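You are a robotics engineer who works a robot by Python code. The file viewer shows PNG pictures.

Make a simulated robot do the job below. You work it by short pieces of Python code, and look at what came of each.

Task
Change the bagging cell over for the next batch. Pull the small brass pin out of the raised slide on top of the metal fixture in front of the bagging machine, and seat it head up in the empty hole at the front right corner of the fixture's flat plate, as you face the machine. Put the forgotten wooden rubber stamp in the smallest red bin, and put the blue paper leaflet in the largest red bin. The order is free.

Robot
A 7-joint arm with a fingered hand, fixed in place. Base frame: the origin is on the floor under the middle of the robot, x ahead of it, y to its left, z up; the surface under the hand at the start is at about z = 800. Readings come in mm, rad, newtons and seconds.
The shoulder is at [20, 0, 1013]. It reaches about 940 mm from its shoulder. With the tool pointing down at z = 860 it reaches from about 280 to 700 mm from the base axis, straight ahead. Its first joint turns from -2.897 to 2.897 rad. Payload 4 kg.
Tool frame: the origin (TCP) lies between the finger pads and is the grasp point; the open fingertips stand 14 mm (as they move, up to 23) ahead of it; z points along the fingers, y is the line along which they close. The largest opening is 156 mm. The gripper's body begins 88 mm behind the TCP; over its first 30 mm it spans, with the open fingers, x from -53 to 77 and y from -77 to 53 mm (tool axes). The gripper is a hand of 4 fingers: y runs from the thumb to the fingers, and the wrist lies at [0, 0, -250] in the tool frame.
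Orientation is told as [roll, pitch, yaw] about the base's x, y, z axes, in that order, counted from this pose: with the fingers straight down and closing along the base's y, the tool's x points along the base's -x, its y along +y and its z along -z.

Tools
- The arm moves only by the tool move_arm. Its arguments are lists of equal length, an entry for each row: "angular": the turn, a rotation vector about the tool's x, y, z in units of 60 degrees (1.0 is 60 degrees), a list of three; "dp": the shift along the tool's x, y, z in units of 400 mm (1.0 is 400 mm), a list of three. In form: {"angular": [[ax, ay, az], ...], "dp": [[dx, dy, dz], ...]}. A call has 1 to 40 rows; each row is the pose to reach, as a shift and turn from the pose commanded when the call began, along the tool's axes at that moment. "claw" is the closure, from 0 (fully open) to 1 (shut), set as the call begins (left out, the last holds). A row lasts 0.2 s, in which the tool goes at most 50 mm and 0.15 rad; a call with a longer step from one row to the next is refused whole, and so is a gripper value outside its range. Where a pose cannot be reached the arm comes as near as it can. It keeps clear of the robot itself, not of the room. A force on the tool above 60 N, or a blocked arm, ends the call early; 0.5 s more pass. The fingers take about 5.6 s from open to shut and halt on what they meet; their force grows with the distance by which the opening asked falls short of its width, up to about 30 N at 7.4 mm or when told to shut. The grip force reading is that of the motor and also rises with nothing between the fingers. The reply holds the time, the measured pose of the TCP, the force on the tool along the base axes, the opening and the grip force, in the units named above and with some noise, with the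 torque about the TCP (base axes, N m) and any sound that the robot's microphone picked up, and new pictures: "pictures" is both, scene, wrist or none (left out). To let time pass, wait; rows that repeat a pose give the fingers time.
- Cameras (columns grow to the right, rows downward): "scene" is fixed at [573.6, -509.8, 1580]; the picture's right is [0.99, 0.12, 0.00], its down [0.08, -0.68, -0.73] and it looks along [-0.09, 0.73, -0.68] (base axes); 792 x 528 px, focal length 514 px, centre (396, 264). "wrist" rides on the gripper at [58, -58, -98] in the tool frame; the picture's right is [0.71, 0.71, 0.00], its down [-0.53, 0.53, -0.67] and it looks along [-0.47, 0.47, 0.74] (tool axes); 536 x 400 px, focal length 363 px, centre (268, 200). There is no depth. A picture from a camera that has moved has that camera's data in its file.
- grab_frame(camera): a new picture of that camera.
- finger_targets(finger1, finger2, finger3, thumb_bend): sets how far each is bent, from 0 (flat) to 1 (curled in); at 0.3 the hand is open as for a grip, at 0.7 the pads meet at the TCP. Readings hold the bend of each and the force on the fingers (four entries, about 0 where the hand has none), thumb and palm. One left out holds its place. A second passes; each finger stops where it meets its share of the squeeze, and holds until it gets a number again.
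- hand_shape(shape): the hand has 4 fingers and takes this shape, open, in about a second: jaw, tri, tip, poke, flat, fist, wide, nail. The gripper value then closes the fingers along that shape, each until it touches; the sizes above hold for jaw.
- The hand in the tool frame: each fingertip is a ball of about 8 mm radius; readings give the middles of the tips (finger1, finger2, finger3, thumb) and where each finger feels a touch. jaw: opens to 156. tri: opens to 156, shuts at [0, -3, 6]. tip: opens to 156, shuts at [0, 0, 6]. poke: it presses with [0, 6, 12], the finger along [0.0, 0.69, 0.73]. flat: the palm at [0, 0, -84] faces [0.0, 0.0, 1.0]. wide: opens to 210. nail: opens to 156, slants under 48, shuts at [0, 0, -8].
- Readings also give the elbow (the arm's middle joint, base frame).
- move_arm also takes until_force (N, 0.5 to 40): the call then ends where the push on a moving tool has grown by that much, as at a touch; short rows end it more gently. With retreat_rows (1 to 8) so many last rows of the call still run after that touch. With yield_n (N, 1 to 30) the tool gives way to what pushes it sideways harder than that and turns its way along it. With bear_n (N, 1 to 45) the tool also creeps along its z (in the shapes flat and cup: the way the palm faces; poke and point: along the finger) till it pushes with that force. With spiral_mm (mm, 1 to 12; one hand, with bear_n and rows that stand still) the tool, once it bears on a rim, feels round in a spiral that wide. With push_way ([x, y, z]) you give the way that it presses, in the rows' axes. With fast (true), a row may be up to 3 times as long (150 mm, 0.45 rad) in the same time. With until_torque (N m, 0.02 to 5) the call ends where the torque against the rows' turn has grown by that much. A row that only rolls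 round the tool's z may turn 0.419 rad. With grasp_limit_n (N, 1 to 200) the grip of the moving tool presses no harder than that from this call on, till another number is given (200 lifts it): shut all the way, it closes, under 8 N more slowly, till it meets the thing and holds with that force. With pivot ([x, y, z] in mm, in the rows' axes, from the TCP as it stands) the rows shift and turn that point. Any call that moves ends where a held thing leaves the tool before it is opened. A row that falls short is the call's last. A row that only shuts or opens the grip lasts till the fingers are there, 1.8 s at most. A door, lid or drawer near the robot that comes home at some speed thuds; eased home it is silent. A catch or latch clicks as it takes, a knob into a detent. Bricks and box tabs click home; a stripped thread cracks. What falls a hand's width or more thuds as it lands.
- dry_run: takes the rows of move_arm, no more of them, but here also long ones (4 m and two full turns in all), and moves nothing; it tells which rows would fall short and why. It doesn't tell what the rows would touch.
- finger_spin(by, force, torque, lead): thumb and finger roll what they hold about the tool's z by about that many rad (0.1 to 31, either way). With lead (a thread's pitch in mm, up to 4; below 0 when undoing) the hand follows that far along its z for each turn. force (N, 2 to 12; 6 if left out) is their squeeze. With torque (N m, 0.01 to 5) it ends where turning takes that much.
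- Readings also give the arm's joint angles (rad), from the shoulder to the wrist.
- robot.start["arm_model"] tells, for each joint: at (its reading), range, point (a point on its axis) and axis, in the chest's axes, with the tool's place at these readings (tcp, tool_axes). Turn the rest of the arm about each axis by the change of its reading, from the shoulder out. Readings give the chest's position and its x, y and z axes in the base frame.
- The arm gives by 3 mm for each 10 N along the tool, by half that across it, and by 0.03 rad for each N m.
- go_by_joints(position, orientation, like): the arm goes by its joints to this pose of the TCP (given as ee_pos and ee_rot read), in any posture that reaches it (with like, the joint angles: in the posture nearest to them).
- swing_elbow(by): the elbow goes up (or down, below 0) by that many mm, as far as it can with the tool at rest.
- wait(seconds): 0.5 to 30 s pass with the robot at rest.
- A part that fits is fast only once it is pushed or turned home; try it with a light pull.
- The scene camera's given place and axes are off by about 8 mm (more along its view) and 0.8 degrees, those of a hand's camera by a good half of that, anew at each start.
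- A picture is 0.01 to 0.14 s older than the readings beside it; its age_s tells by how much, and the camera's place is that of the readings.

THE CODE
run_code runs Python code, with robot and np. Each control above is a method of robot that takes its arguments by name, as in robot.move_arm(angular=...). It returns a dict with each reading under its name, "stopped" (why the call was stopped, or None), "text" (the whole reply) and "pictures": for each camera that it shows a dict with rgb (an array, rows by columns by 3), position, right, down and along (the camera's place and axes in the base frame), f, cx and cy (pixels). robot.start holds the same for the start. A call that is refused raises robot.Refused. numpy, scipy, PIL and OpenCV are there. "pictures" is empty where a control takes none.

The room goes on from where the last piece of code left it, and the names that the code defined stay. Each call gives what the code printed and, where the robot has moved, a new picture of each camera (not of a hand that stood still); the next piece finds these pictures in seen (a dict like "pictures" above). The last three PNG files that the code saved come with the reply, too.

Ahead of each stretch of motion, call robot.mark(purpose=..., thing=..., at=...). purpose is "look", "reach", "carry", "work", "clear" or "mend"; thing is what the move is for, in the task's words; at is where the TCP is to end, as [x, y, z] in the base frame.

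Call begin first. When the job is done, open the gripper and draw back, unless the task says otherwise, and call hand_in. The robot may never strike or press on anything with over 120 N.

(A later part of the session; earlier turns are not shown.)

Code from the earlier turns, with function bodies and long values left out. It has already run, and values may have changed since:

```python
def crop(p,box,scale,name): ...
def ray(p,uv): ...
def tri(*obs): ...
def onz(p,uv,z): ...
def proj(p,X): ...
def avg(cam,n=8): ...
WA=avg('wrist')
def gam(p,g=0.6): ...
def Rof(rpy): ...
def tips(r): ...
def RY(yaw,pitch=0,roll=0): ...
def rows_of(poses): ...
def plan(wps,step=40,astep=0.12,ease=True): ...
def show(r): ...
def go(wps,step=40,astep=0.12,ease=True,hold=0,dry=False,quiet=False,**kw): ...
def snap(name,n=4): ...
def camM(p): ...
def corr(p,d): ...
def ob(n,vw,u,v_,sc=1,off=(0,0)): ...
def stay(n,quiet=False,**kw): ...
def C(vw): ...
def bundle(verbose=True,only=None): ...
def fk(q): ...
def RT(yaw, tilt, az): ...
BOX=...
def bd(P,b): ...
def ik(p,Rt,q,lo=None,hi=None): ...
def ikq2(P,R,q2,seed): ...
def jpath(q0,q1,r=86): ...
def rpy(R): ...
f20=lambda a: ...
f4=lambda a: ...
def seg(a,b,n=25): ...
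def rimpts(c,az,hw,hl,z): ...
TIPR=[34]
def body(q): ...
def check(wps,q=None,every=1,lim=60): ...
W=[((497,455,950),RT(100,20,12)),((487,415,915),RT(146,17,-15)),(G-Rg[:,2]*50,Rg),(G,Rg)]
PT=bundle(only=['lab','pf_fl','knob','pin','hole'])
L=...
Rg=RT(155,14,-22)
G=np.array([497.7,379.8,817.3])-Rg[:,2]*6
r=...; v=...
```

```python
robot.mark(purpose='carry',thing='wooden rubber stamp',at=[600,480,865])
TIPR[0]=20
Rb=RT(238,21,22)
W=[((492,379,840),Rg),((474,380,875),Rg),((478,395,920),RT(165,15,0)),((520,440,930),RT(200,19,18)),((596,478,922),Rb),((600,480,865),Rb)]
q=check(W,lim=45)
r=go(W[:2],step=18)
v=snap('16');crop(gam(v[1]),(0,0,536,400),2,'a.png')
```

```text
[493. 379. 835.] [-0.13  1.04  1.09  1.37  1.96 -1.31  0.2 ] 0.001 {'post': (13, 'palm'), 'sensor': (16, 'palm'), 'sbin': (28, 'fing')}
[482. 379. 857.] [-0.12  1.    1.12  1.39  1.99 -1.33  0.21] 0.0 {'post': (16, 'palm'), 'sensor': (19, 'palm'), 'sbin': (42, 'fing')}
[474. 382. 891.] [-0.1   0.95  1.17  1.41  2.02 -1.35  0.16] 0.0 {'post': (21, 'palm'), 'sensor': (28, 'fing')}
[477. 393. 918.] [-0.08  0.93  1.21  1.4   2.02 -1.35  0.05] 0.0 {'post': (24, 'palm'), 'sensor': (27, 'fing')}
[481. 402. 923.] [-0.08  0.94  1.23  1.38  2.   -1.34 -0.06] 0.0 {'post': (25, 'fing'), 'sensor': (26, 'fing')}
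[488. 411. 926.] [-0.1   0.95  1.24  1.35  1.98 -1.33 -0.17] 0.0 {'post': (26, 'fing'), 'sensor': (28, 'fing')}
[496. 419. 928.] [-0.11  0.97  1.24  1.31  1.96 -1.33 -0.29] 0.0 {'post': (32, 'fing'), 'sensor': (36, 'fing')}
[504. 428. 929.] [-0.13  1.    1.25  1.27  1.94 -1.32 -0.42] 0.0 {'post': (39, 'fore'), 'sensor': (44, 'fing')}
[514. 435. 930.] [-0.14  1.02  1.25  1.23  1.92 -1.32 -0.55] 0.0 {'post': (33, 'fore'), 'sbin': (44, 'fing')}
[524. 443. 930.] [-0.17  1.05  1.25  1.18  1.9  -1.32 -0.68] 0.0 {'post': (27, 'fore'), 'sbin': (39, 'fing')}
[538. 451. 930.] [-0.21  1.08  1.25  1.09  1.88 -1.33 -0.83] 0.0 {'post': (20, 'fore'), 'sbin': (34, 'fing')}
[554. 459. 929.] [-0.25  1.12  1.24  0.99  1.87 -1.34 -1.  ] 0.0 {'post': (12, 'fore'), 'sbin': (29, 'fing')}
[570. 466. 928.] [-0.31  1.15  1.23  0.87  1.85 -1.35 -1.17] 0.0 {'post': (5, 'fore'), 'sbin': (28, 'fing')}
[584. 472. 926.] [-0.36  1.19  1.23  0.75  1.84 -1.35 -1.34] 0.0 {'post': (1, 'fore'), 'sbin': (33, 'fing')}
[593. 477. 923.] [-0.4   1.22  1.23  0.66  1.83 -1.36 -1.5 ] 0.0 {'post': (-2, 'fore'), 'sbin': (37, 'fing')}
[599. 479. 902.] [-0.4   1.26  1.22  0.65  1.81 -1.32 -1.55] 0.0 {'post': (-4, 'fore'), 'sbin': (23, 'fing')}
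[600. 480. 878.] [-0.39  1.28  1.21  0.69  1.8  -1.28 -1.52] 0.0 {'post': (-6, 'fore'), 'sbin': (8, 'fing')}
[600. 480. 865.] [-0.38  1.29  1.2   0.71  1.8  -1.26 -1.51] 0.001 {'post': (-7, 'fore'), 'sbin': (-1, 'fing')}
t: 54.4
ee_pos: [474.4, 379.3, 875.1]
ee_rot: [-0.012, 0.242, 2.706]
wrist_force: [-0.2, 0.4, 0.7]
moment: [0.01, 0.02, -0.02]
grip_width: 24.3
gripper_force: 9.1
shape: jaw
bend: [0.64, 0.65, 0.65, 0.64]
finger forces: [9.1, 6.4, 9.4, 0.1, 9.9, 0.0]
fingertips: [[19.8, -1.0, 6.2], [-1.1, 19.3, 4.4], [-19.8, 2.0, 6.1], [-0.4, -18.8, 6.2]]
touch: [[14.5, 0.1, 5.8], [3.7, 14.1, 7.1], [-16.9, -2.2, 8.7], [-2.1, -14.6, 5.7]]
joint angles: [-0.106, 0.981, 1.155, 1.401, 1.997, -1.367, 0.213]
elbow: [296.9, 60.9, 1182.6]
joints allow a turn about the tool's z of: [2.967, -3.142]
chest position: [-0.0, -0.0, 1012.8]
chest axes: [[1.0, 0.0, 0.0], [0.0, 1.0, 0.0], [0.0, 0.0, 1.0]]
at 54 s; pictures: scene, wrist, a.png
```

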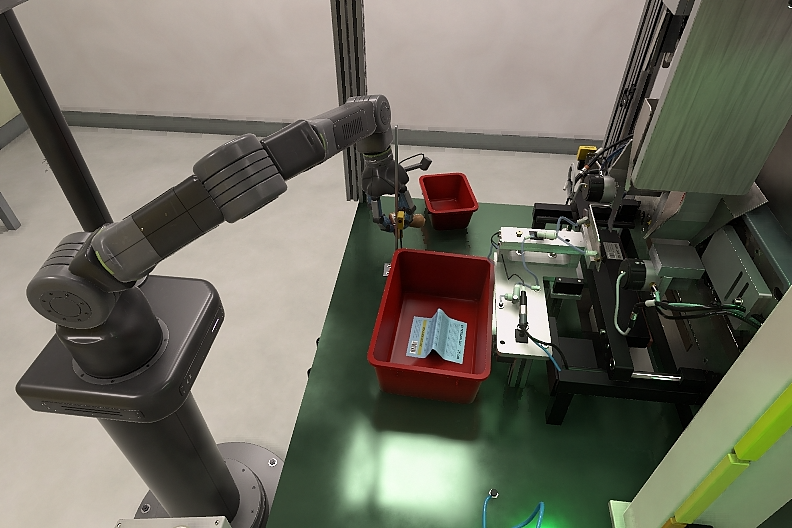

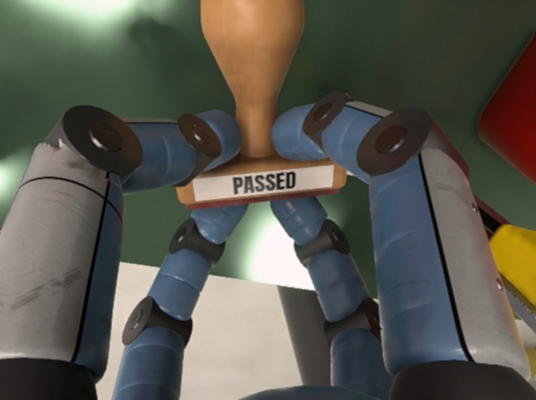

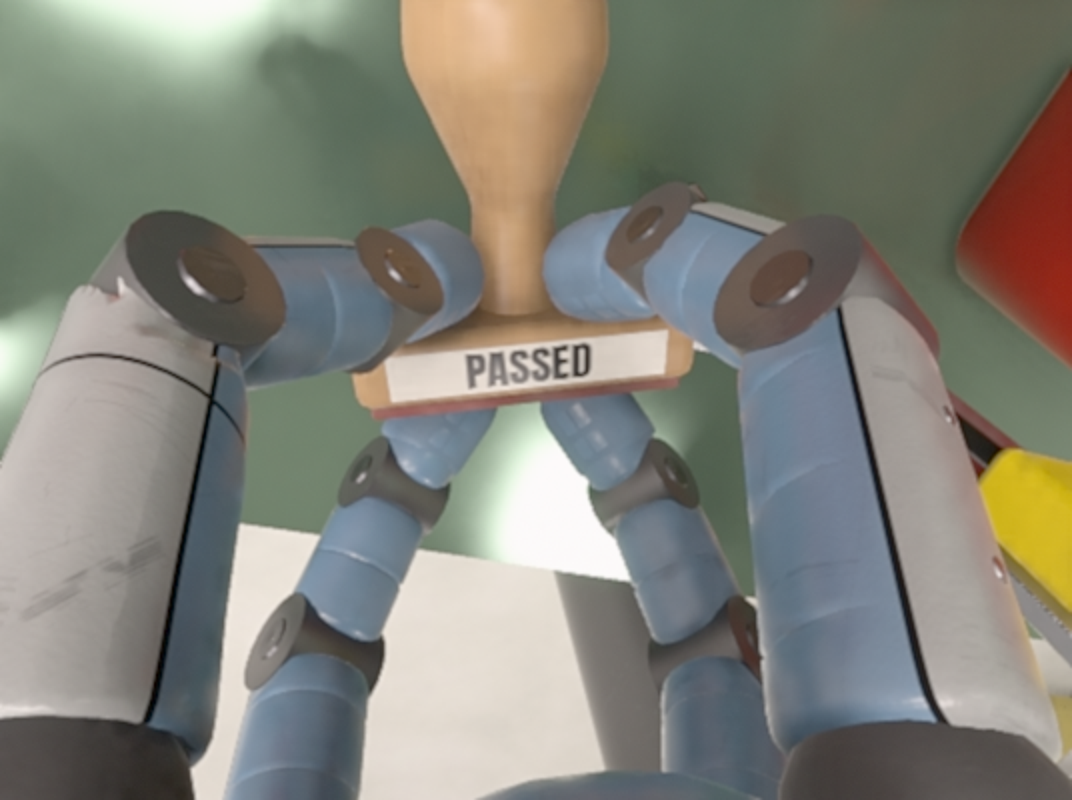

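```python
for Rb,Pb in[(RT(238,25,3),(598,482)),(RT(238,27,6),(600,484))]:
    W=[((478,398,918),RT(165,16,-8)),((520,442,930),RT(200,21,4)),((Pb[0]-6,Pb[1]-2,920),Rb),((Pb[0],Pb[1],868),Rb)]
    q=check(W,lim=60);print()
go(W,dry=True)
```

```text
[475. 384. 887.] [-0.11  0.97  1.17  1.4   2.   -1.37  0.18] 0.001 {'post': (23, 'palm'), 'sensor': (30, 'palm'), 'sbin': (56, 'fing')}
[476. 392. 908.] [-0.11  0.95  1.2   1.38  1.99 -1.39  0.1 ] 0.0 {'post': (28, 'palm'), 'sensor': (30, 'fing'), 'sbin': (58, 'fing')}
[480. 402. 920.] [-0.12  0.95  1.21  1.35  1.97 -1.38 -0.  ] 0.0 {'post': (30, 'fing'), 'sensor': (30, 'fing'), 'sbin': (58, 'fing')}
[486. 411. 924.] [-0.15  0.96  1.21  1.32  1.95 -1.39 -0.12] 0.0 {'post': (30, 'fing'), 'sensor': (33, 'fing'), 'sbin': (54, 'fing')}
[493. 420. 927.] [-0.17  0.98  1.21  1.28  1.92 -1.39 -0.24] 0.0 {'post': (35, 'fing'), 'sensor': (39, 'fing'), 'sbin': (50, 'fing')}
[502. 428. 929.] [-0.19  1.    1.21  1.24  1.9  -1.38 -0.37] 0.0 {'post': (43, 'fing'), 'sensor': (47, 'fing'), 'sbin': (47, 'fing')}
[512. 436. 930.] [-0.21  1.02  1.21  1.2   1.87 -1.38 -0.5 ] 0.0 {'post': (49, 'fore'), 'sensor': (56, 'fing'), 'sbin': (44, 'fing')}
[522. 443. 930.] [-0.23  1.04  1.21  1.16  1.85 -1.37 -0.63] 0.0 {'post': (44, 'fore'), 'sbin': (39, 'fing')}
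[533. 451. 930.] [-0.27  1.07  1.2   1.08  1.83 -1.38 -0.77] 0.0 {'post': (40, 'fore'), 'col': (54, 'wrist'), 'sbin': (34, 'fing')}
[548. 459. 929.] [-0.32  1.1   1.19  0.98  1.81 -1.39 -0.93] 0.0 {'post': (36, 'fore'), 'col': (51, 'wrist'), 'sbin': (30, 'fing')}
[562. 467. 928.] [-0.37  1.14  1.18  0.87  1.78 -1.4  -1.09] 0.0 {'post': (32, 'fore'), 'col': (51, 'wrist'), 'sbin': (28, 'fing')}
[576. 473. 925.] [-0.42  1.17  1.16  0.76  1.76 -1.4  -1.26] 0.0 {'post': (30, 'fore'), 'col': (53, 'wrist'), 'sbin': (30, 'fing')}
[587. 478. 922.] [-0.46  1.21  1.16  0.67  1.75 -1.39 -1.41] 0.0 {'post': (30, 'fore'), 'col': (56, 'wrist'), 'sbin': (35, 'fing')}
[595. 481. 906.] [-0.48  1.24  1.15  0.64  1.73 -1.37 -1.5 ] 0.0 {'post': (28, 'fore'), 'col': (59, 'wrist'), 'sbin': (26, 'fing')}
[597. 482. 881.] [-0.47  1.27  1.13  0.66  1.72 -1.33 -1.47] 0.0 {'post': (26, 'fore'), 'sbin': (7, 'fing')}
[598. 482. 868.] [-0.47  1.28  1.13  0.68  1.71 -1.31 -1.46] 0.001 {'post': (24, 'fore'), 'sbin': (-3, 'fing')}

[475. 384. 887.] [-0.11  0.97  1.17  1.4   2.   -1.37  0.18] 0.001 {'post': (23, 'palm'), 'sensor': (30, 'palm'), 'sbin': (56, 'fing')}
[476. 392. 908.] [-0.11  0.95  1.2   1.38  1.99 -1.39  0.1 ] 0.0 {'post': (28, 'palm'), 'sensor': (30, 'fing'), 'sbin': (58, 'fing')}
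[480. 402. 920.] [-0.12  0.95  1.21  1.35  1.97 -1.38 -0.  ] 0.0 {'post': (30, 'fing'), 'sensor': (30, 'fing'), 'sbin': (58, 'fing')}
[486. 411. 924.] [-0.15  0.96  1.21  1.32  1.95 -1.39 -0.12] 0.0 {'post': (30, 'fing'), 'sensor': (32, 'fing'), 'sbin': (54, 'fing')}
[493. 420. 927.] [-0.17  0.98  1.21  1.28  1.92 -1.39 -0.24] 0.0 {'post': (35, 'fing'), 'sensor': (39, 'fing'), 'sbin': (51, 'fing')}
[502. 428. 929.] [-0.19  1.    1.21  1.24  1.9  -1.38 -0.37] 0.0 {'post': (43, 'fing'), 'sensor': (47, 'fing'), 'sbin': (47, 'fing')}
[512. 436. 930.] [-0.21  1.01  1.21  1.2   1.87 -1.38 -0.5 ] 0.0 {'post': (49, 'fore'), 'sensor': (56, 'fing'), 'sbin': (44, 'fing')}
[522. 443. 930.] [-0.23  1.04  1.21  1.16  1.85 -1.37 -0.63] 0.0 {'post': (44, 'fore'), 'sbin': (39, 'fing')}
[534. 451. 930.] [-0.27  1.06  1.2   1.09  1.82 -1.37 -0.77] 0.0 {'post': (41, 'fore'), 'col': (54, 'wrist'), 'sbin': (34, 'fing')}
[548. 460. 929.] [-0.31  1.09  1.19  1.    1.8  -1.38 -0.91] 0.0 {'post': (37, 'fore'), 'col': (51, 'wrist'), 'sbin': (29, 'fing')}
[564. 468. 928.] [-0.36  1.13  1.17  0.91  1.77 -1.37 -1.07] 0.0 {'post': (33, 'fore'), 'col': (50, 'wrist'), 'sbin': (28, 'fing')}
[578. 475. 925.] [-0.4   1.16  1.16  0.82  1.75 -1.36 -1.22] 0.0 {'post': (30, 'fore'), 'col': (52, 'wrist'), 'sbin': (30, 'fing')}
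[589. 480. 922.] [-0.43  1.19  1.16  0.75  1.73 -1.35 -1.37] 0.0 {'post': (29, 'fore'), 'col': (55, 'wrist'), 'sbin': (35, 'fing')}
[597. 483. 906.] [-0.44  1.22  1.15  0.73  1.71 -1.32 -1.44] 0.0 {'post': (26, 'fore'), 'col': (58, 'wrist'), 'sbin': (27, 'fing')}
[599. 484. 881.] [-0.43  1.25  1.13  0.75  1.7  -1.28 -1.42] 0.0 {'post': (23, 'fore'), 'col': (59, 'wrist'), 'sbin': (8, 'fing')}
[600. 484. 868.] [-0.43  1.26  1.12  0.76  1.69 -1.26 -1.4 ] 0.001 {'post': (22, 'fore'), 'sbin': (-2, 'fing')}

16 every row is in reach
fingertips at the last pose, as now bent (base frame): [[611.0, 501.0, 868.0], [616.0, 472.0, 870.0], [596.0, 466.0, 858.0], [588.0, 494.0, 856.0]]
at 54 s; pictures: scene, wrist
```

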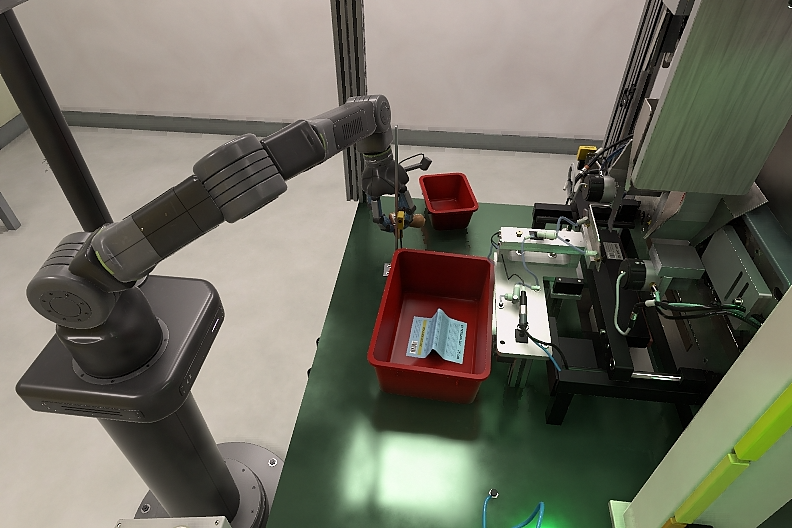

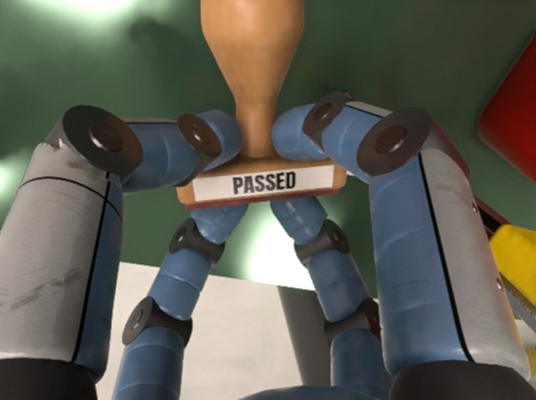

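```python
Rb=RT(237,24.5,4)
robot.mark(purpose='carry',thing='wooden rubber stamp',at=[599,482,877])
r=go([((478,398,918),RT(165,16,-8)),((520,442,928),RT(200,21,4)),((588,478,915),RT(234,24.5,4)),((596,481,897),Rb)],step=30)
v=snap('17');crop(gam(v[1]),(0,0,536,400),2,'a.png');crop(gam(v[2]),(330,80,510,260),6,'b.png')
```

```text
t: 57.8
ee_pos: [596.4, 478.5, 898.2]
ee_rot: [0.348, 0.258, -2.1]
wrist_force: [-1.2, -0.1, -1.0]
moment: [0.0, 0.05, 0.0]
grip_width: 24.3
gripper_force: 9.1
shape: jaw
bend: [0.64, 0.65, 0.65, 0.64]
finger forces: [9.4, 7.0, 8.9, 0.1, 9.6, 0.0]
fingertips: [[19.8, -1.0, 6.2], [-1.1, 19.3, 4.4], [-19.8, 2.0, 6.1], [-0.4, -18.8, 6.2]]
touch: [[15.7, 1.4, 5.8], [3.4, 16.3, 7.1], [-16.5, -2.5, 7.7], [-2.6, -14.7, 5.9]]
joint angles: [-0.461, 1.243, 1.136, 0.665, 1.749, -1.342, -1.471]
elbow: [287.3, 168.9, 1103.1]
joints allow a turn about the tool's z of: [4.538, -1.396]
chest position: [-0.0, -0.0, 1012.8]
chest axes: [[1.0, 0.0, 0.0], [0.0, 1.0, 0.0], [0.0, 0.0, 1.0]]
at 58 s; pictures: scene, wrist, a.png, b.png
```

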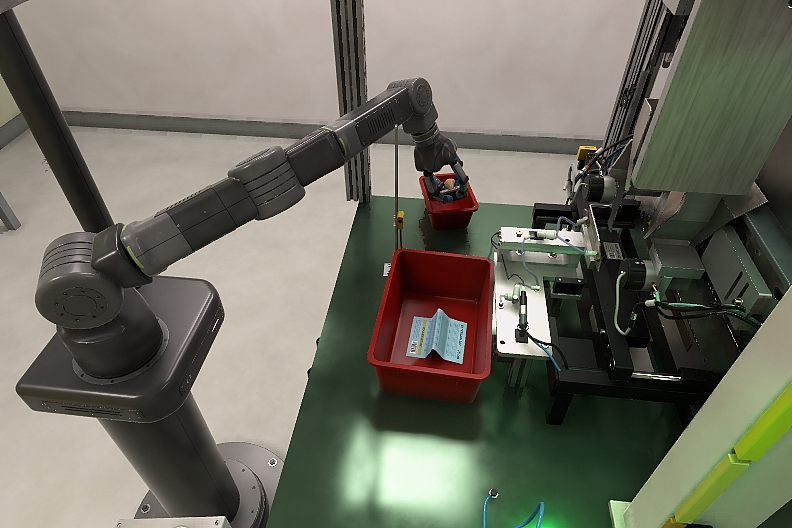

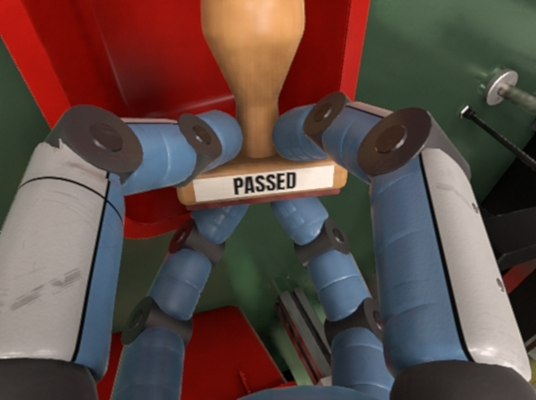

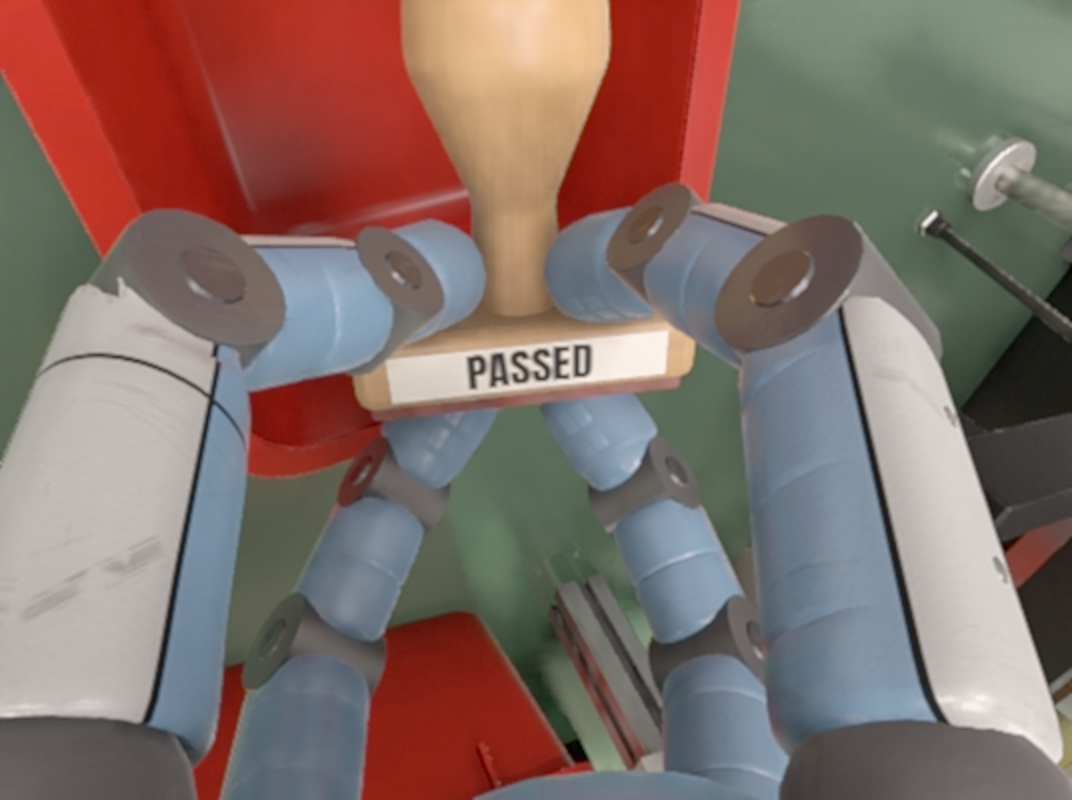

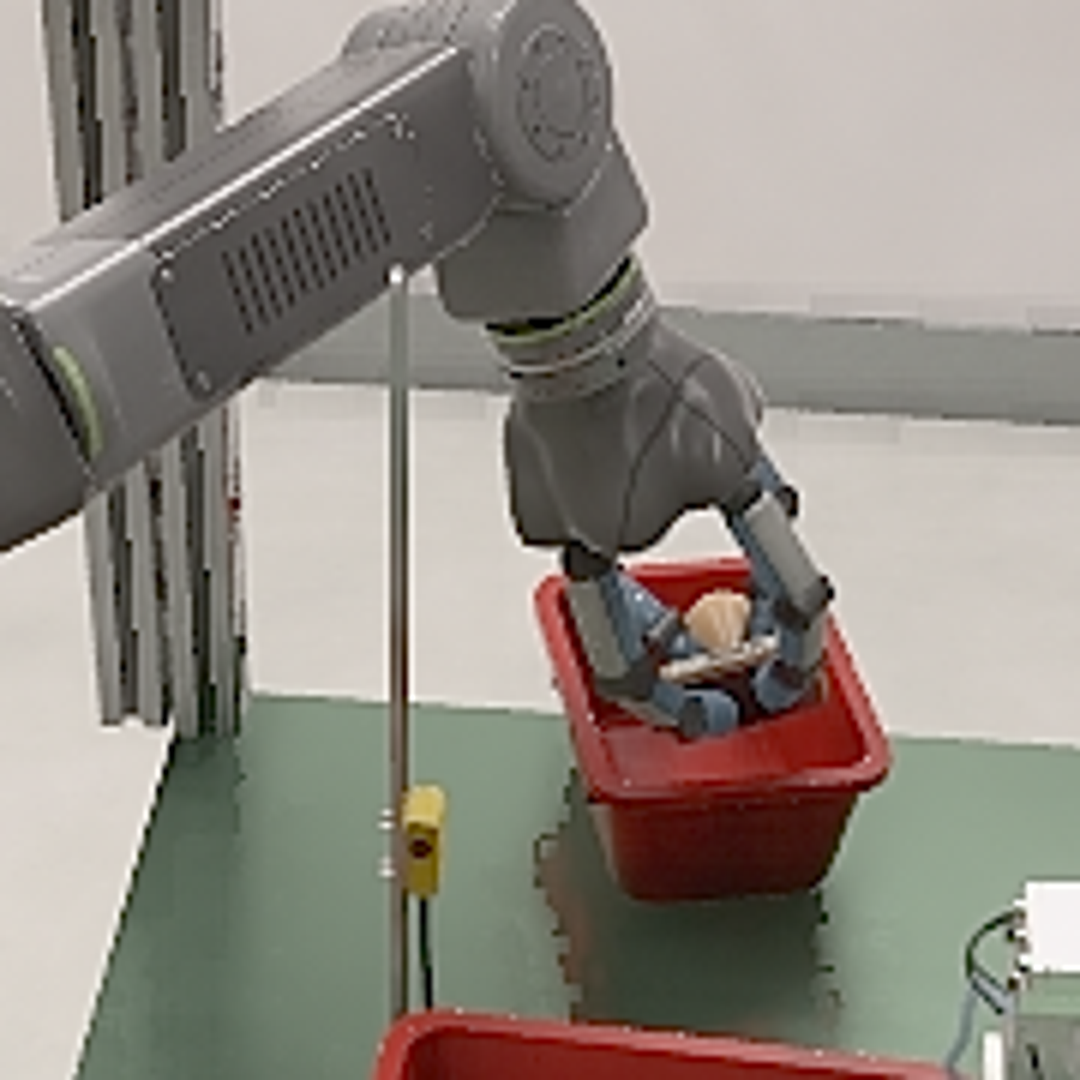

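```python
print([onz(C('17'),np.array(a)/2,876) for a in[(40,0),(135,215),(703,0),(683,180),(300,445)]])
r=go([((599,483,875),Rb)],step=4,ease=False,until_force=2.5)
robot.mark(purpose='clear',thing='wooden rubber stamp',at=[599,483,875])
r=stay(3,claw=0.74)
v=snap('18');crop(gam(v[1]),(0,0,536,400),2,'a.png');crop(gam(v[2]),(330,80,510,260),6,'b.png')
```

```text
[array([532.8, 526.7, 876. ]), array([539.5, 497.7, 876. ]), array([631.5, 537.2, 876. ]), array([641. , 504.1, 876. ]), array([563.9, 443.5, 876. ])]
t: 59.5
ee_pos: [598.3, 481.0, 873.6]
ee_rot: [0.348, 0.258, -2.1]
wrist_force: [0.1, 0.6, -0.8]
moment: [-0.01, -0.01, -0.02]
grip_width: 25.6
gripper_force: 8.8
shape: jaw
bend: [0.64, 0.65, 0.65, 0.64]
finger forces: [9.6, 6.9, 9.5, 0.0, 10.2, 0.0]
fingertips: [[19.9, 0.4, 5.8], [-1.1, 19.3, 4.4], [-19.8, 2.0, 6.1], [-0.4, -18.8, 6.2]]
touch: [[14.8, 1.7, 5.7], [2.9, 15.9, 6.1], [-15.9, -1.9, 7.0], [-2.4, -13.8, 6.9]]
joint angles: [-0.459, 1.271, 1.124, 0.677, 1.737, -1.309, -1.452]
elbow: [288.3, 171.1, 1094.1]
joints allow a turn about the tool's z of: [4.363, -1.396]
chest position: [-0.0, -0.0, 1012.8]
chest axes: [[1.0, 0.0, 0.0], [0.0, 1.0, 0.0], [0.0, 0.0, 1.0]]
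t: 61.2
ee_pos: [598.3, 480.8, 873.8]
ee_rot: [0.348, 0.258, -2.1]
wrist_force: [0.2, -0.8, 0.4]
mean force: [-0.24, 0.37, -0.11]
moment: [-0.01, 0.01, 0.03]
grip_width: 41.9
gripper_force: 0.0
shape: jaw
bend: [0.6, 0.6, 0.59, 0.59]
finger forces: [0.0, 0.0, 0.0, 0.0, 0.0, 0.0]
fingertips: [[27.9, -0.1, 5.9], [0.0, 28.3, 5.5], [-30.0, -0.5, 6.2], [-0.6, -27.3, 5.9]]
joint angles: [-0.459, 1.271, 1.124, 0.677, 1.737, -1.311, -1.452]
elbow: [288.3, 171.1, 1094.1]
joints allow a turn about the tool's z of: [4.363, -1.396]
chest position: [-0.0, -0.0, 1012.8]
chest axes: [[1.0, 0.0, 0.0], [0.0, 1.0, 0.0], [0.0, 0.0, 1.0]]
at 61 s; pictures: scene, wrist, a.png, b.png
```

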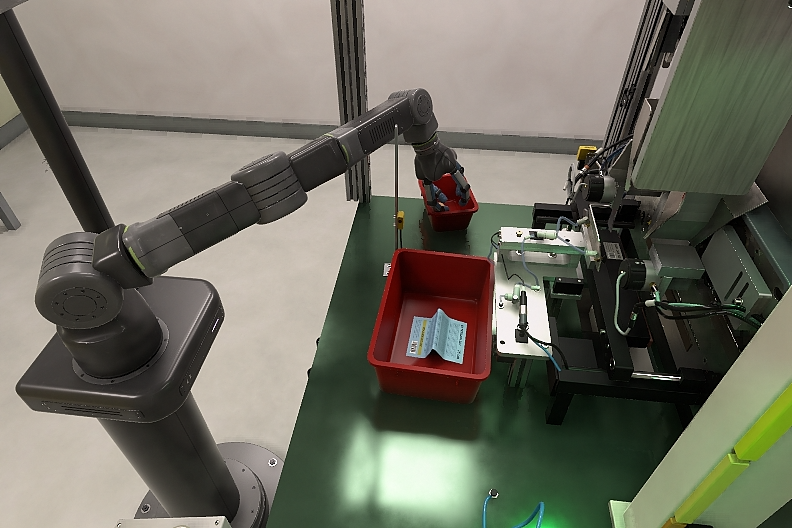

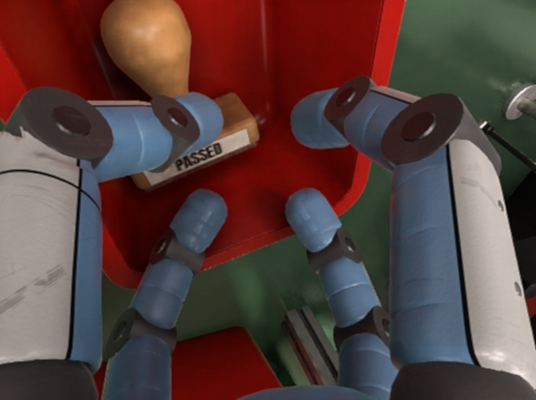

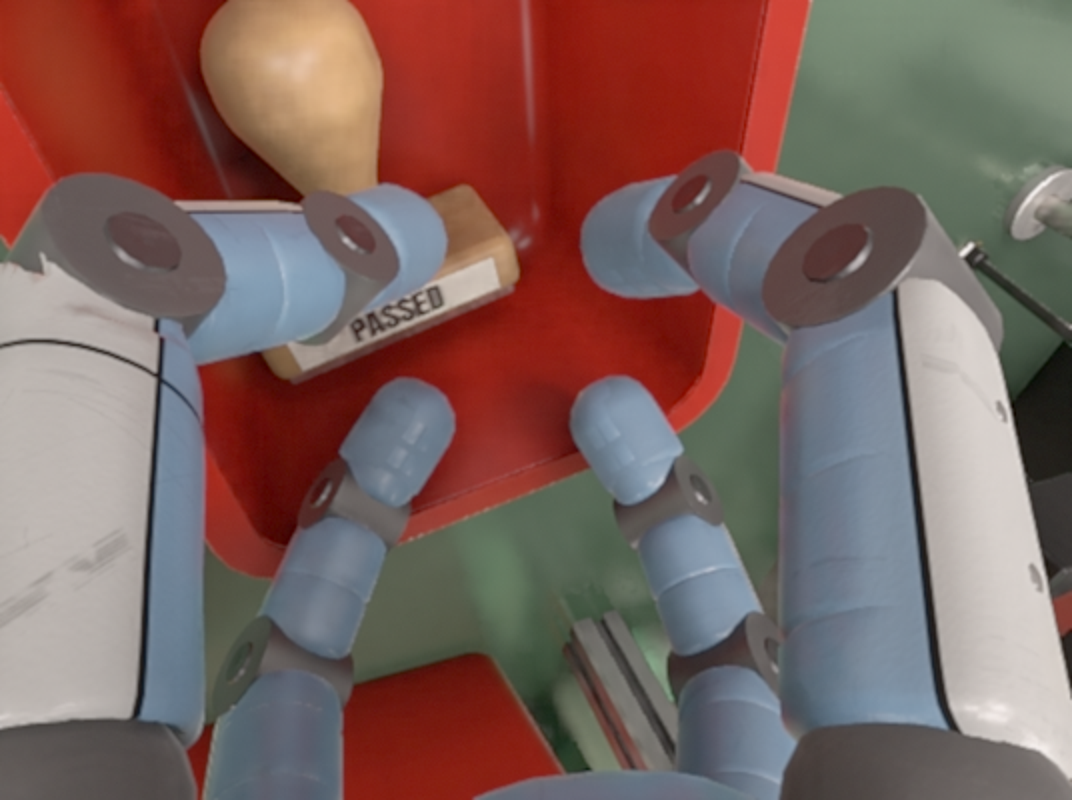

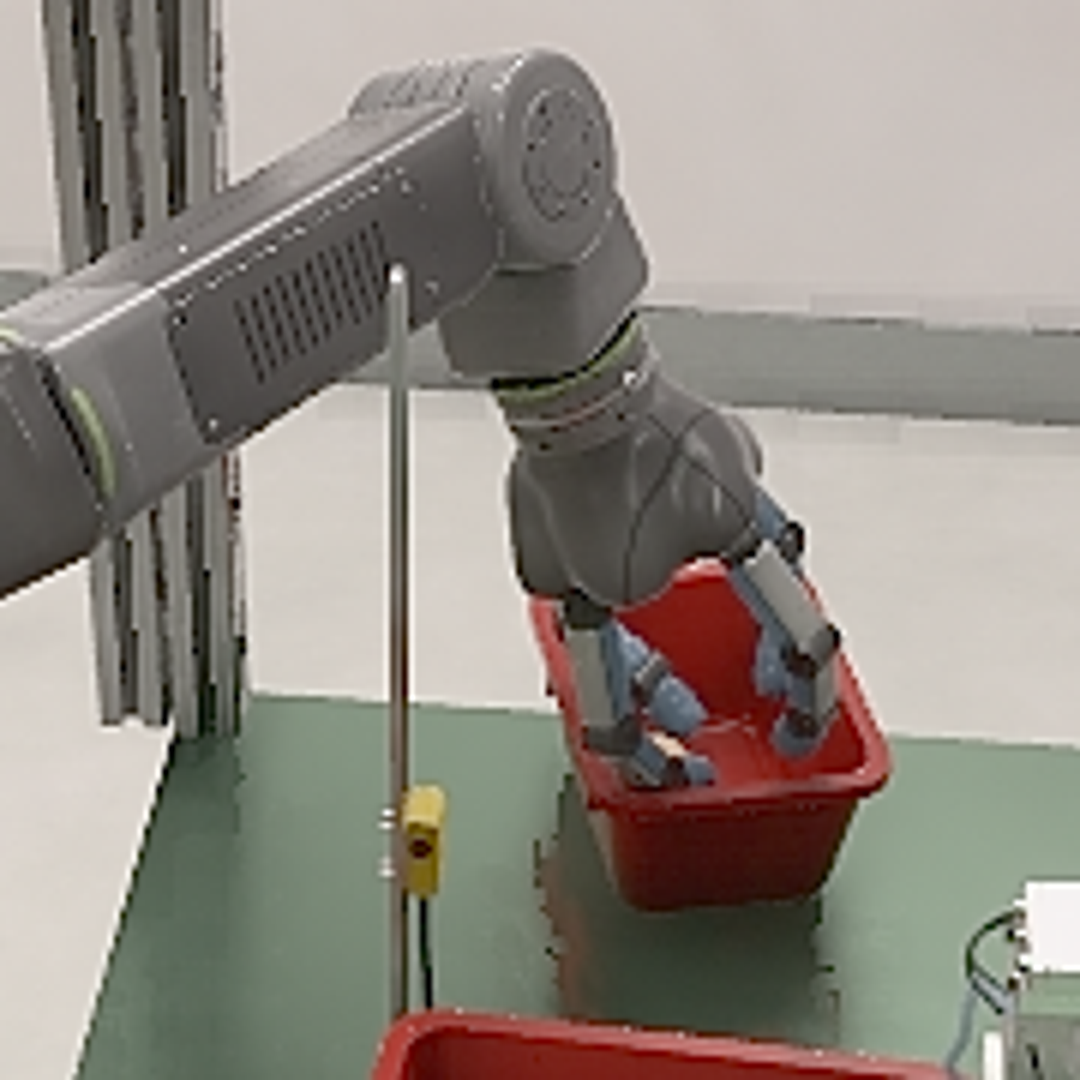

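```python
TIPR[0]=28
BOX['slide']=([684,180,940],[850,228,1003]);BOX['mach']=([820,-100,800],[1100,600,2000])
Rp=RT(0,26,0)
W=[((580,480,930),RT(232,26,4)),((580,465,1030),RT(195,33,8)),((615,400,1120),RT(140,35,12)),((645,300,1135),RT(75,32,10)),((655,225,1115),RT(22,28,3)),((668,205,1090),Rp)]
q=check(W,lim=80,every=2);go(W,dry=True,astep=0.14)
```

```text
[594. 482. 887.] [-0.46  1.25  1.13  0.68  1.74 -1.33 -1.43] 0.0 {'post': (26, 'fore'), 'col': (60, 'wrist'), 'sbin': (7, 'fing')}
[580. 479. 943.] [-0.42  1.14  1.15  0.78  1.76 -1.37 -1.27] 0.0 {'post': (36, 'fore'), 'col': (48, 'wrist'), 'sbin': (43, 'fing')}
[580. 474. 983.] [-0.4   1.08  1.16  0.81  1.77 -1.37 -1.04] 0.0 {'post': (48, 'fore'), 'col': (51, 'wrist'), 'sbin': (79, 'fing')}
[ 580.  469. 1014.] [-0.37  1.02  1.17  0.85  1.77 -1.37 -0.8 ] 0.0 {'post': (65, 'fore'), 'col': (53, 'wrist')}
[ 581.  461. 1042.] [-0.35  0.97  1.17  0.87  1.78 -1.37 -0.58] 0.001 {'post': (73, 'palm'), 'col': (60, 'wrist')}
[ 587.  448. 1070.] [-0.33  0.94  1.19  0.84  1.81 -1.39 -0.4 ] 0.001 {'post': (64, 'palm'), 'col': (77, 'wrist')}
[ 598.  431. 1095.] [-0.31  0.92  1.2   0.8   1.84 -1.4  -0.22] 0.001 {'post': (58, 'palm')}
[ 609.  413. 1113.] [-0.27  0.89  1.2   0.78  1.86 -1.39 -0.04] 0.0 {'post': (55, 'palm')}
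[ 617.  395. 1122.] [-0.22  0.87  1.21  0.81  1.89 -1.38  0.17] 0.0 {'post': (51, 'palm')}
[ 624.  375. 1127.] [-0.18  0.86  1.2   0.81  1.91 -1.39  0.38] 0.0 {'post': (51, 'palm')}
[ 631.  354. 1130.] [-0.14  0.84  1.2   0.82  1.94 -1.39  0.58] 0.0 {'post': (53, 'palm')}
[ 638.  332. 1133.] [-0.09  0.83  1.2   0.83  1.98 -1.39  0.78] 0.0 {'post': (59, 'palm')}
[ 643.  310. 1135.] [-0.04  0.81  1.2   0.85  2.01 -1.39  0.98] 0.0 {'post': (65, 'palm')}
[ 647.  290. 1135.] [ 0.01  0.8   1.2   0.87  2.05 -1.38  1.19] 0.0 {'post': (69, 'palm')}
[ 649.  269. 1131.] [ 0.05  0.78  1.18  0.9   2.08 -1.38  1.41] 0.001 {'post': (72, 'palm')}
[ 651.  249. 1126.] [ 0.09  0.76  1.17  0.93  2.11 -1.38  1.62] 0.001 {'post': (75, 'palm')}
[ 654.  231. 1118.] [ 0.12  0.76  1.15  0.95  2.14 -1.38  1.83] 0.001 {}
[ 659.  217. 1108.] [ 0.13  0.76  1.12  0.95  2.16 -1.37  2.04] 0.001 {}
[ 666.  207. 1093.] [ 0.13  0.78  1.08  0.93  2.18 -1.37  2.21] 0.0 {'slide': (72, 'fing')}
33 would fall short: row 25, 26, 27, 28, 29, 30, 31, 32, 33 (row 25: joint 7 at its end (1 is at the shoulder); short by 4.0 mm and 1.92 rad; another posture of the arm reaches the last pose)
fingertips at the last pose, as now bent (base frame): [[646.0, 204.0, 1073.0], [671.0, 232.0, 1085.0], [698.0, 204.0, 1098.0], [671.0, 176.0, 1085.0]]
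at 61 s; pictures: scene, wrist
```

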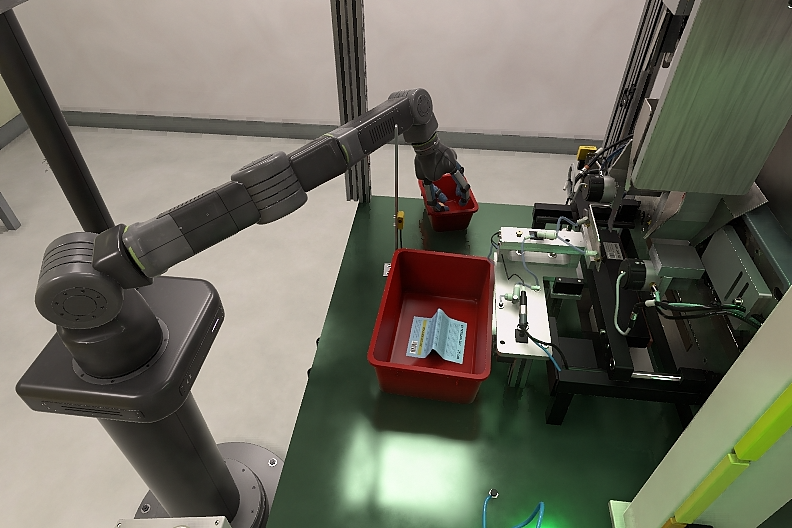

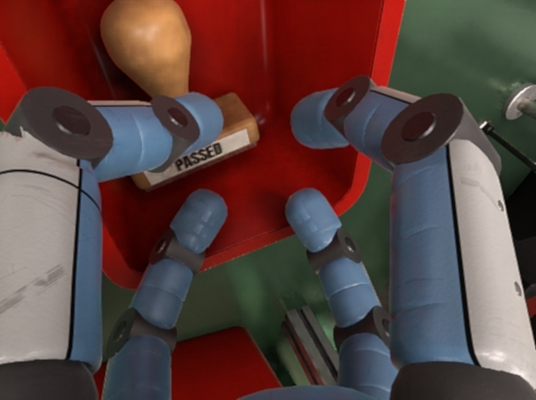

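```python
robot.mark(purpose='reach',thing='small brass pin',at=[716,201,1015])
r=go(W[:4],astep=0.143,step=45)
if not r['stopped']:
    d=go(W[4:],dry=True,astep=0.143)
    if 'every row' in d['text']:
        r=go(W[4:],astep=0.143)
v=snap('19');crop(gam(v[1],.8),(0,0,536,400),3,'a.png');crop(gam(v[2]),(380,40,700,380),4,'b.png')
```

```text
t: 66.2
ee_pos: [645.8, 299.3, 1136.5]
ee_rot: [-0.517, -0.224, 1.37]
wrist_force: [0.1, -0.4, -0.8]
moment: [-0.01, 0.02, 0.01]
grip_width: 41.6
gripper_force: 0.2
shape: jaw
bend: [0.6, 0.6, 0.6, 0.59]
finger forces: [0.1, 0.0, 0.1, 0.0, 0.0, 0.0]
fingertips: [[27.9, -0.1, 5.9], [-1.1, 27.6, 6.1], [-28.6, -0.3, 5.9], [-0.6, -27.3, 5.9]]
joint angles: [-0.009, 0.813, 1.227, 0.86, 2.014, -1.389, 1.086]
elbow: [267.0, 36.7, 1228.5]
joints allow a turn about the tool's z of: [1.92, -4.014]
chest position: [-0.0, -0.0, 1012.8]
chest axes: [[1.0, 0.0, 0.0], [0.0, 1.0, 0.0], [0.0, 0.0, 1.0]]
12 every row is in reach
fingertips at the last pose, as now bent (base frame): [[646.0, 204.0, 1073.0], [672.0, 232.0, 1085.0], [696.0, 204.0, 1097.0], [671.0, 176.0, 1085.0]]
t: 69.0
ee_pos: [668.3, 203.7, 1091.4]
ee_rot: [0.002, -0.453, 0.003]
wrist_force: [-0.3, -0.1, -0.5]
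moment: [-0.01, 0.0, -0.02]
grip_width: 41.6
gripper_force: 0.0
shape: jaw
bend: [0.6, 0.6, 0.6, 0.59]
finger forces: [0.0, 0.1, 0.0, 0.0, 0.0, 0.1]
fingertips: [[27.9, -0.1, 5.9], [-1.1, 27.6, 6.1], [-28.6, -0.3, 5.9], [-0.6, -27.3, 5.9]]
joint angles: [0.138, 0.789, 1.093, 0.935, 2.171, -1.368, 2.246]
elbow: [266.0, -0.3, 1231.5]
joints allow a turn about the tool's z of: [0.873, -5.236]
chest position: [-0.0, -0.0, 1012.8]
chest axes: [[1.0, 0.0, 0.0], [0.0, 1.0, 0.0], [0.0, 0.0, 1.0]]
at 69 s; pictures: scene, wrist, a.png, b.png
```

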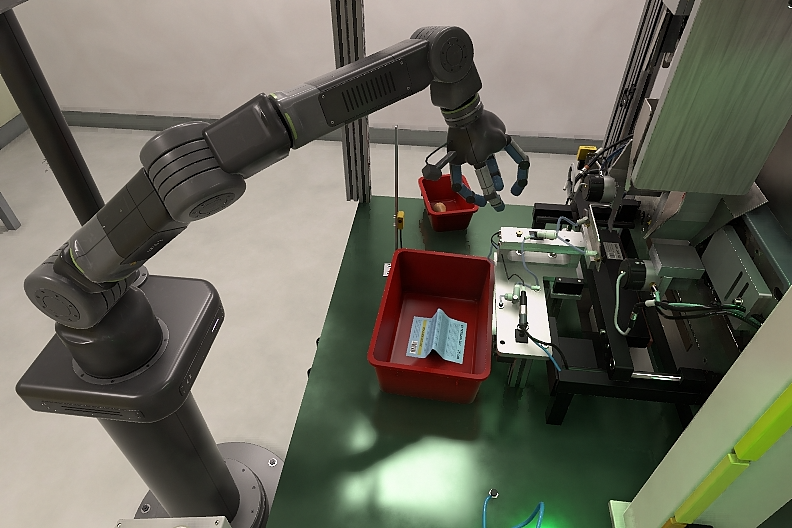

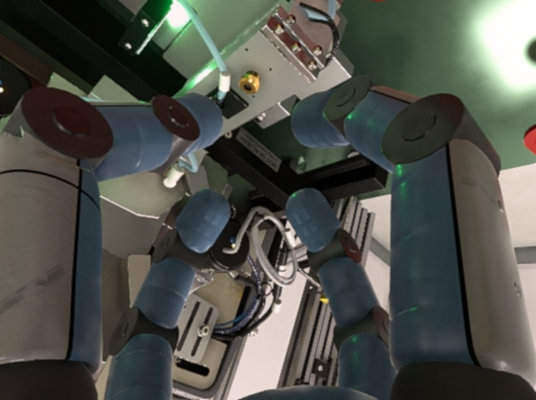

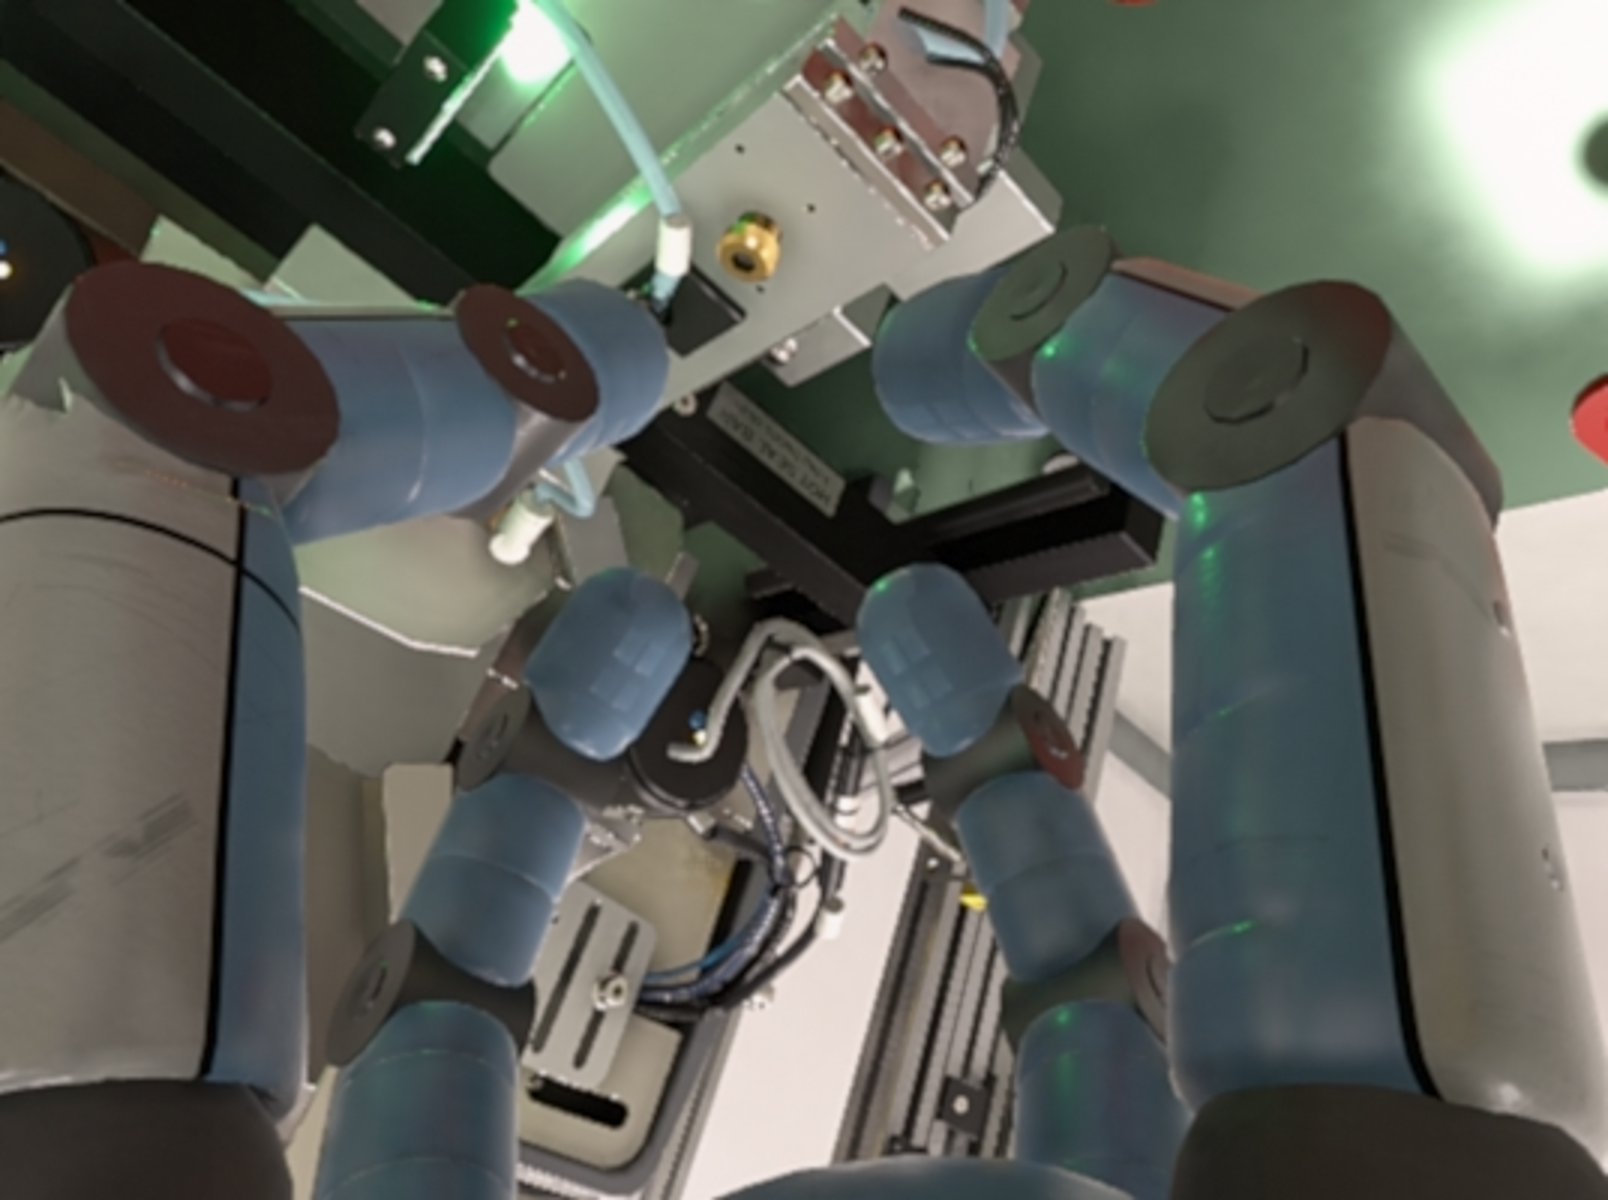

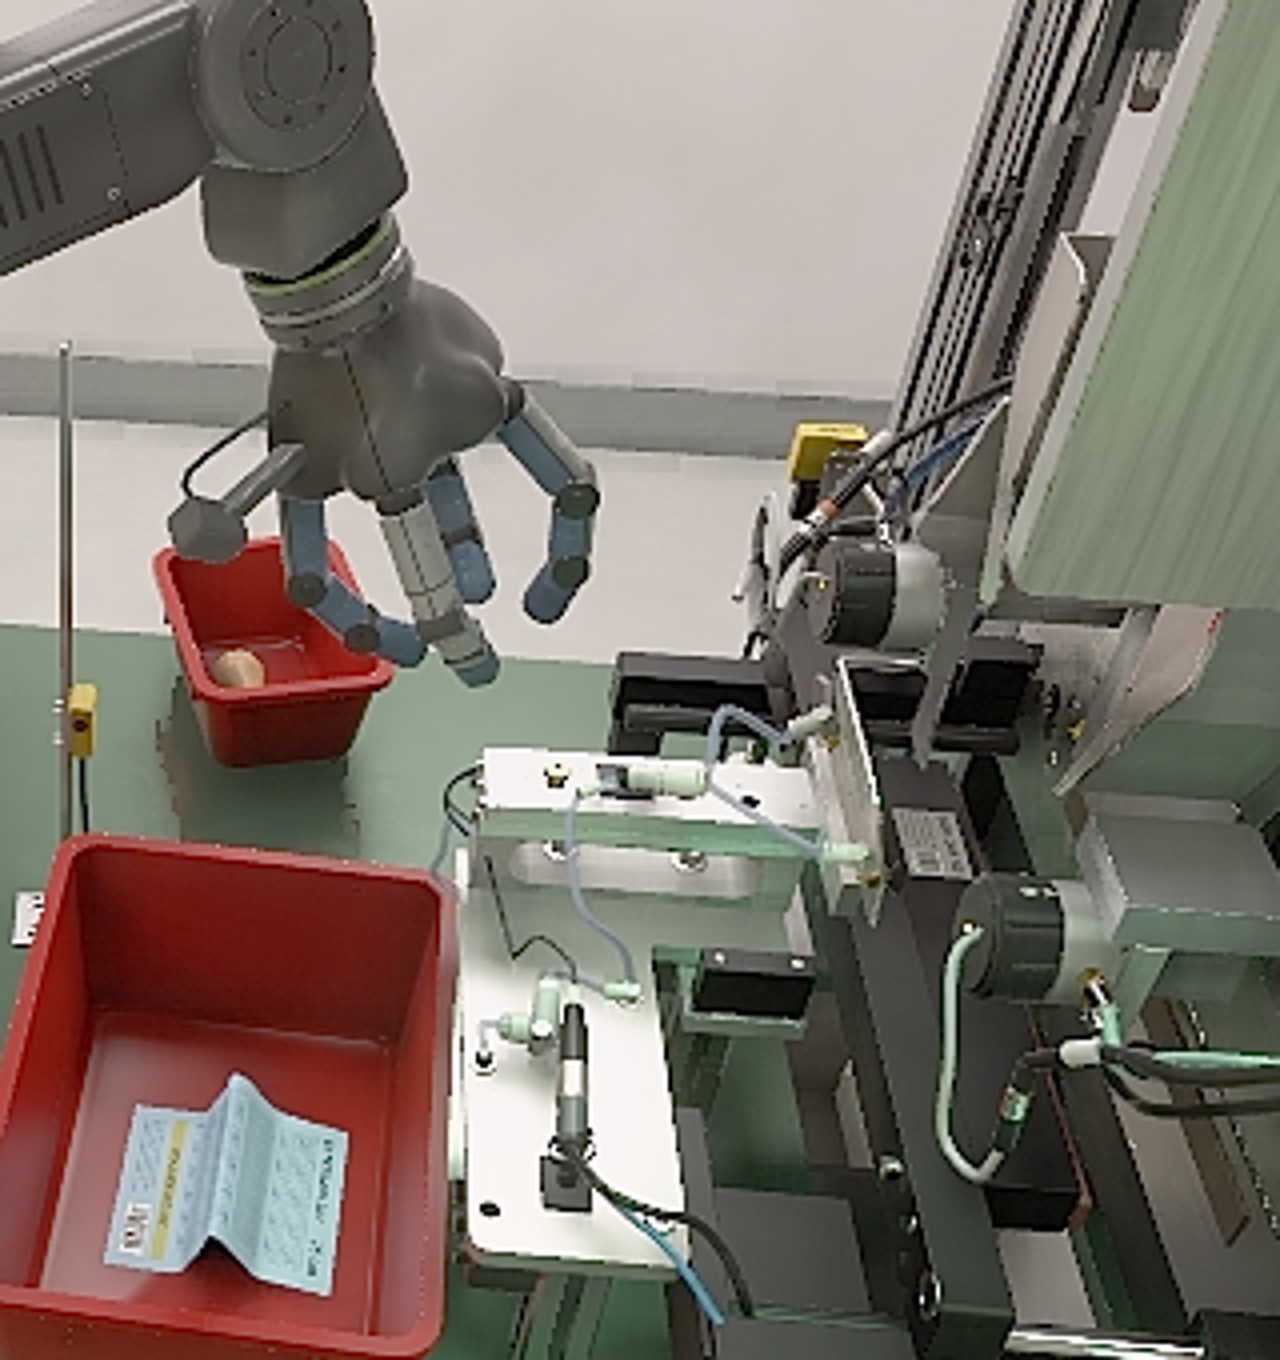

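```python
v=snap('19',10)
crop(gam(v[1],.8),(225,55,275,105),20,'a.png')
crop(gam(v[1],.8),(195,0,335,130),8,'b.png')
crop(gam(WA,.8),(260,335,305,375),22,'c.png')
print({k:proj(C('19'),PT[k]).round(1) for k in('pin','slide_nl','slide_fl')})
```

```text
{'pin': array([248.7,  84.5]), 'slide_nl': array([261.1,  17.6]), 'slide_fl': array([319.6,  80.8])}
at 69 s; pictures: a.png, b.png, c.png
```

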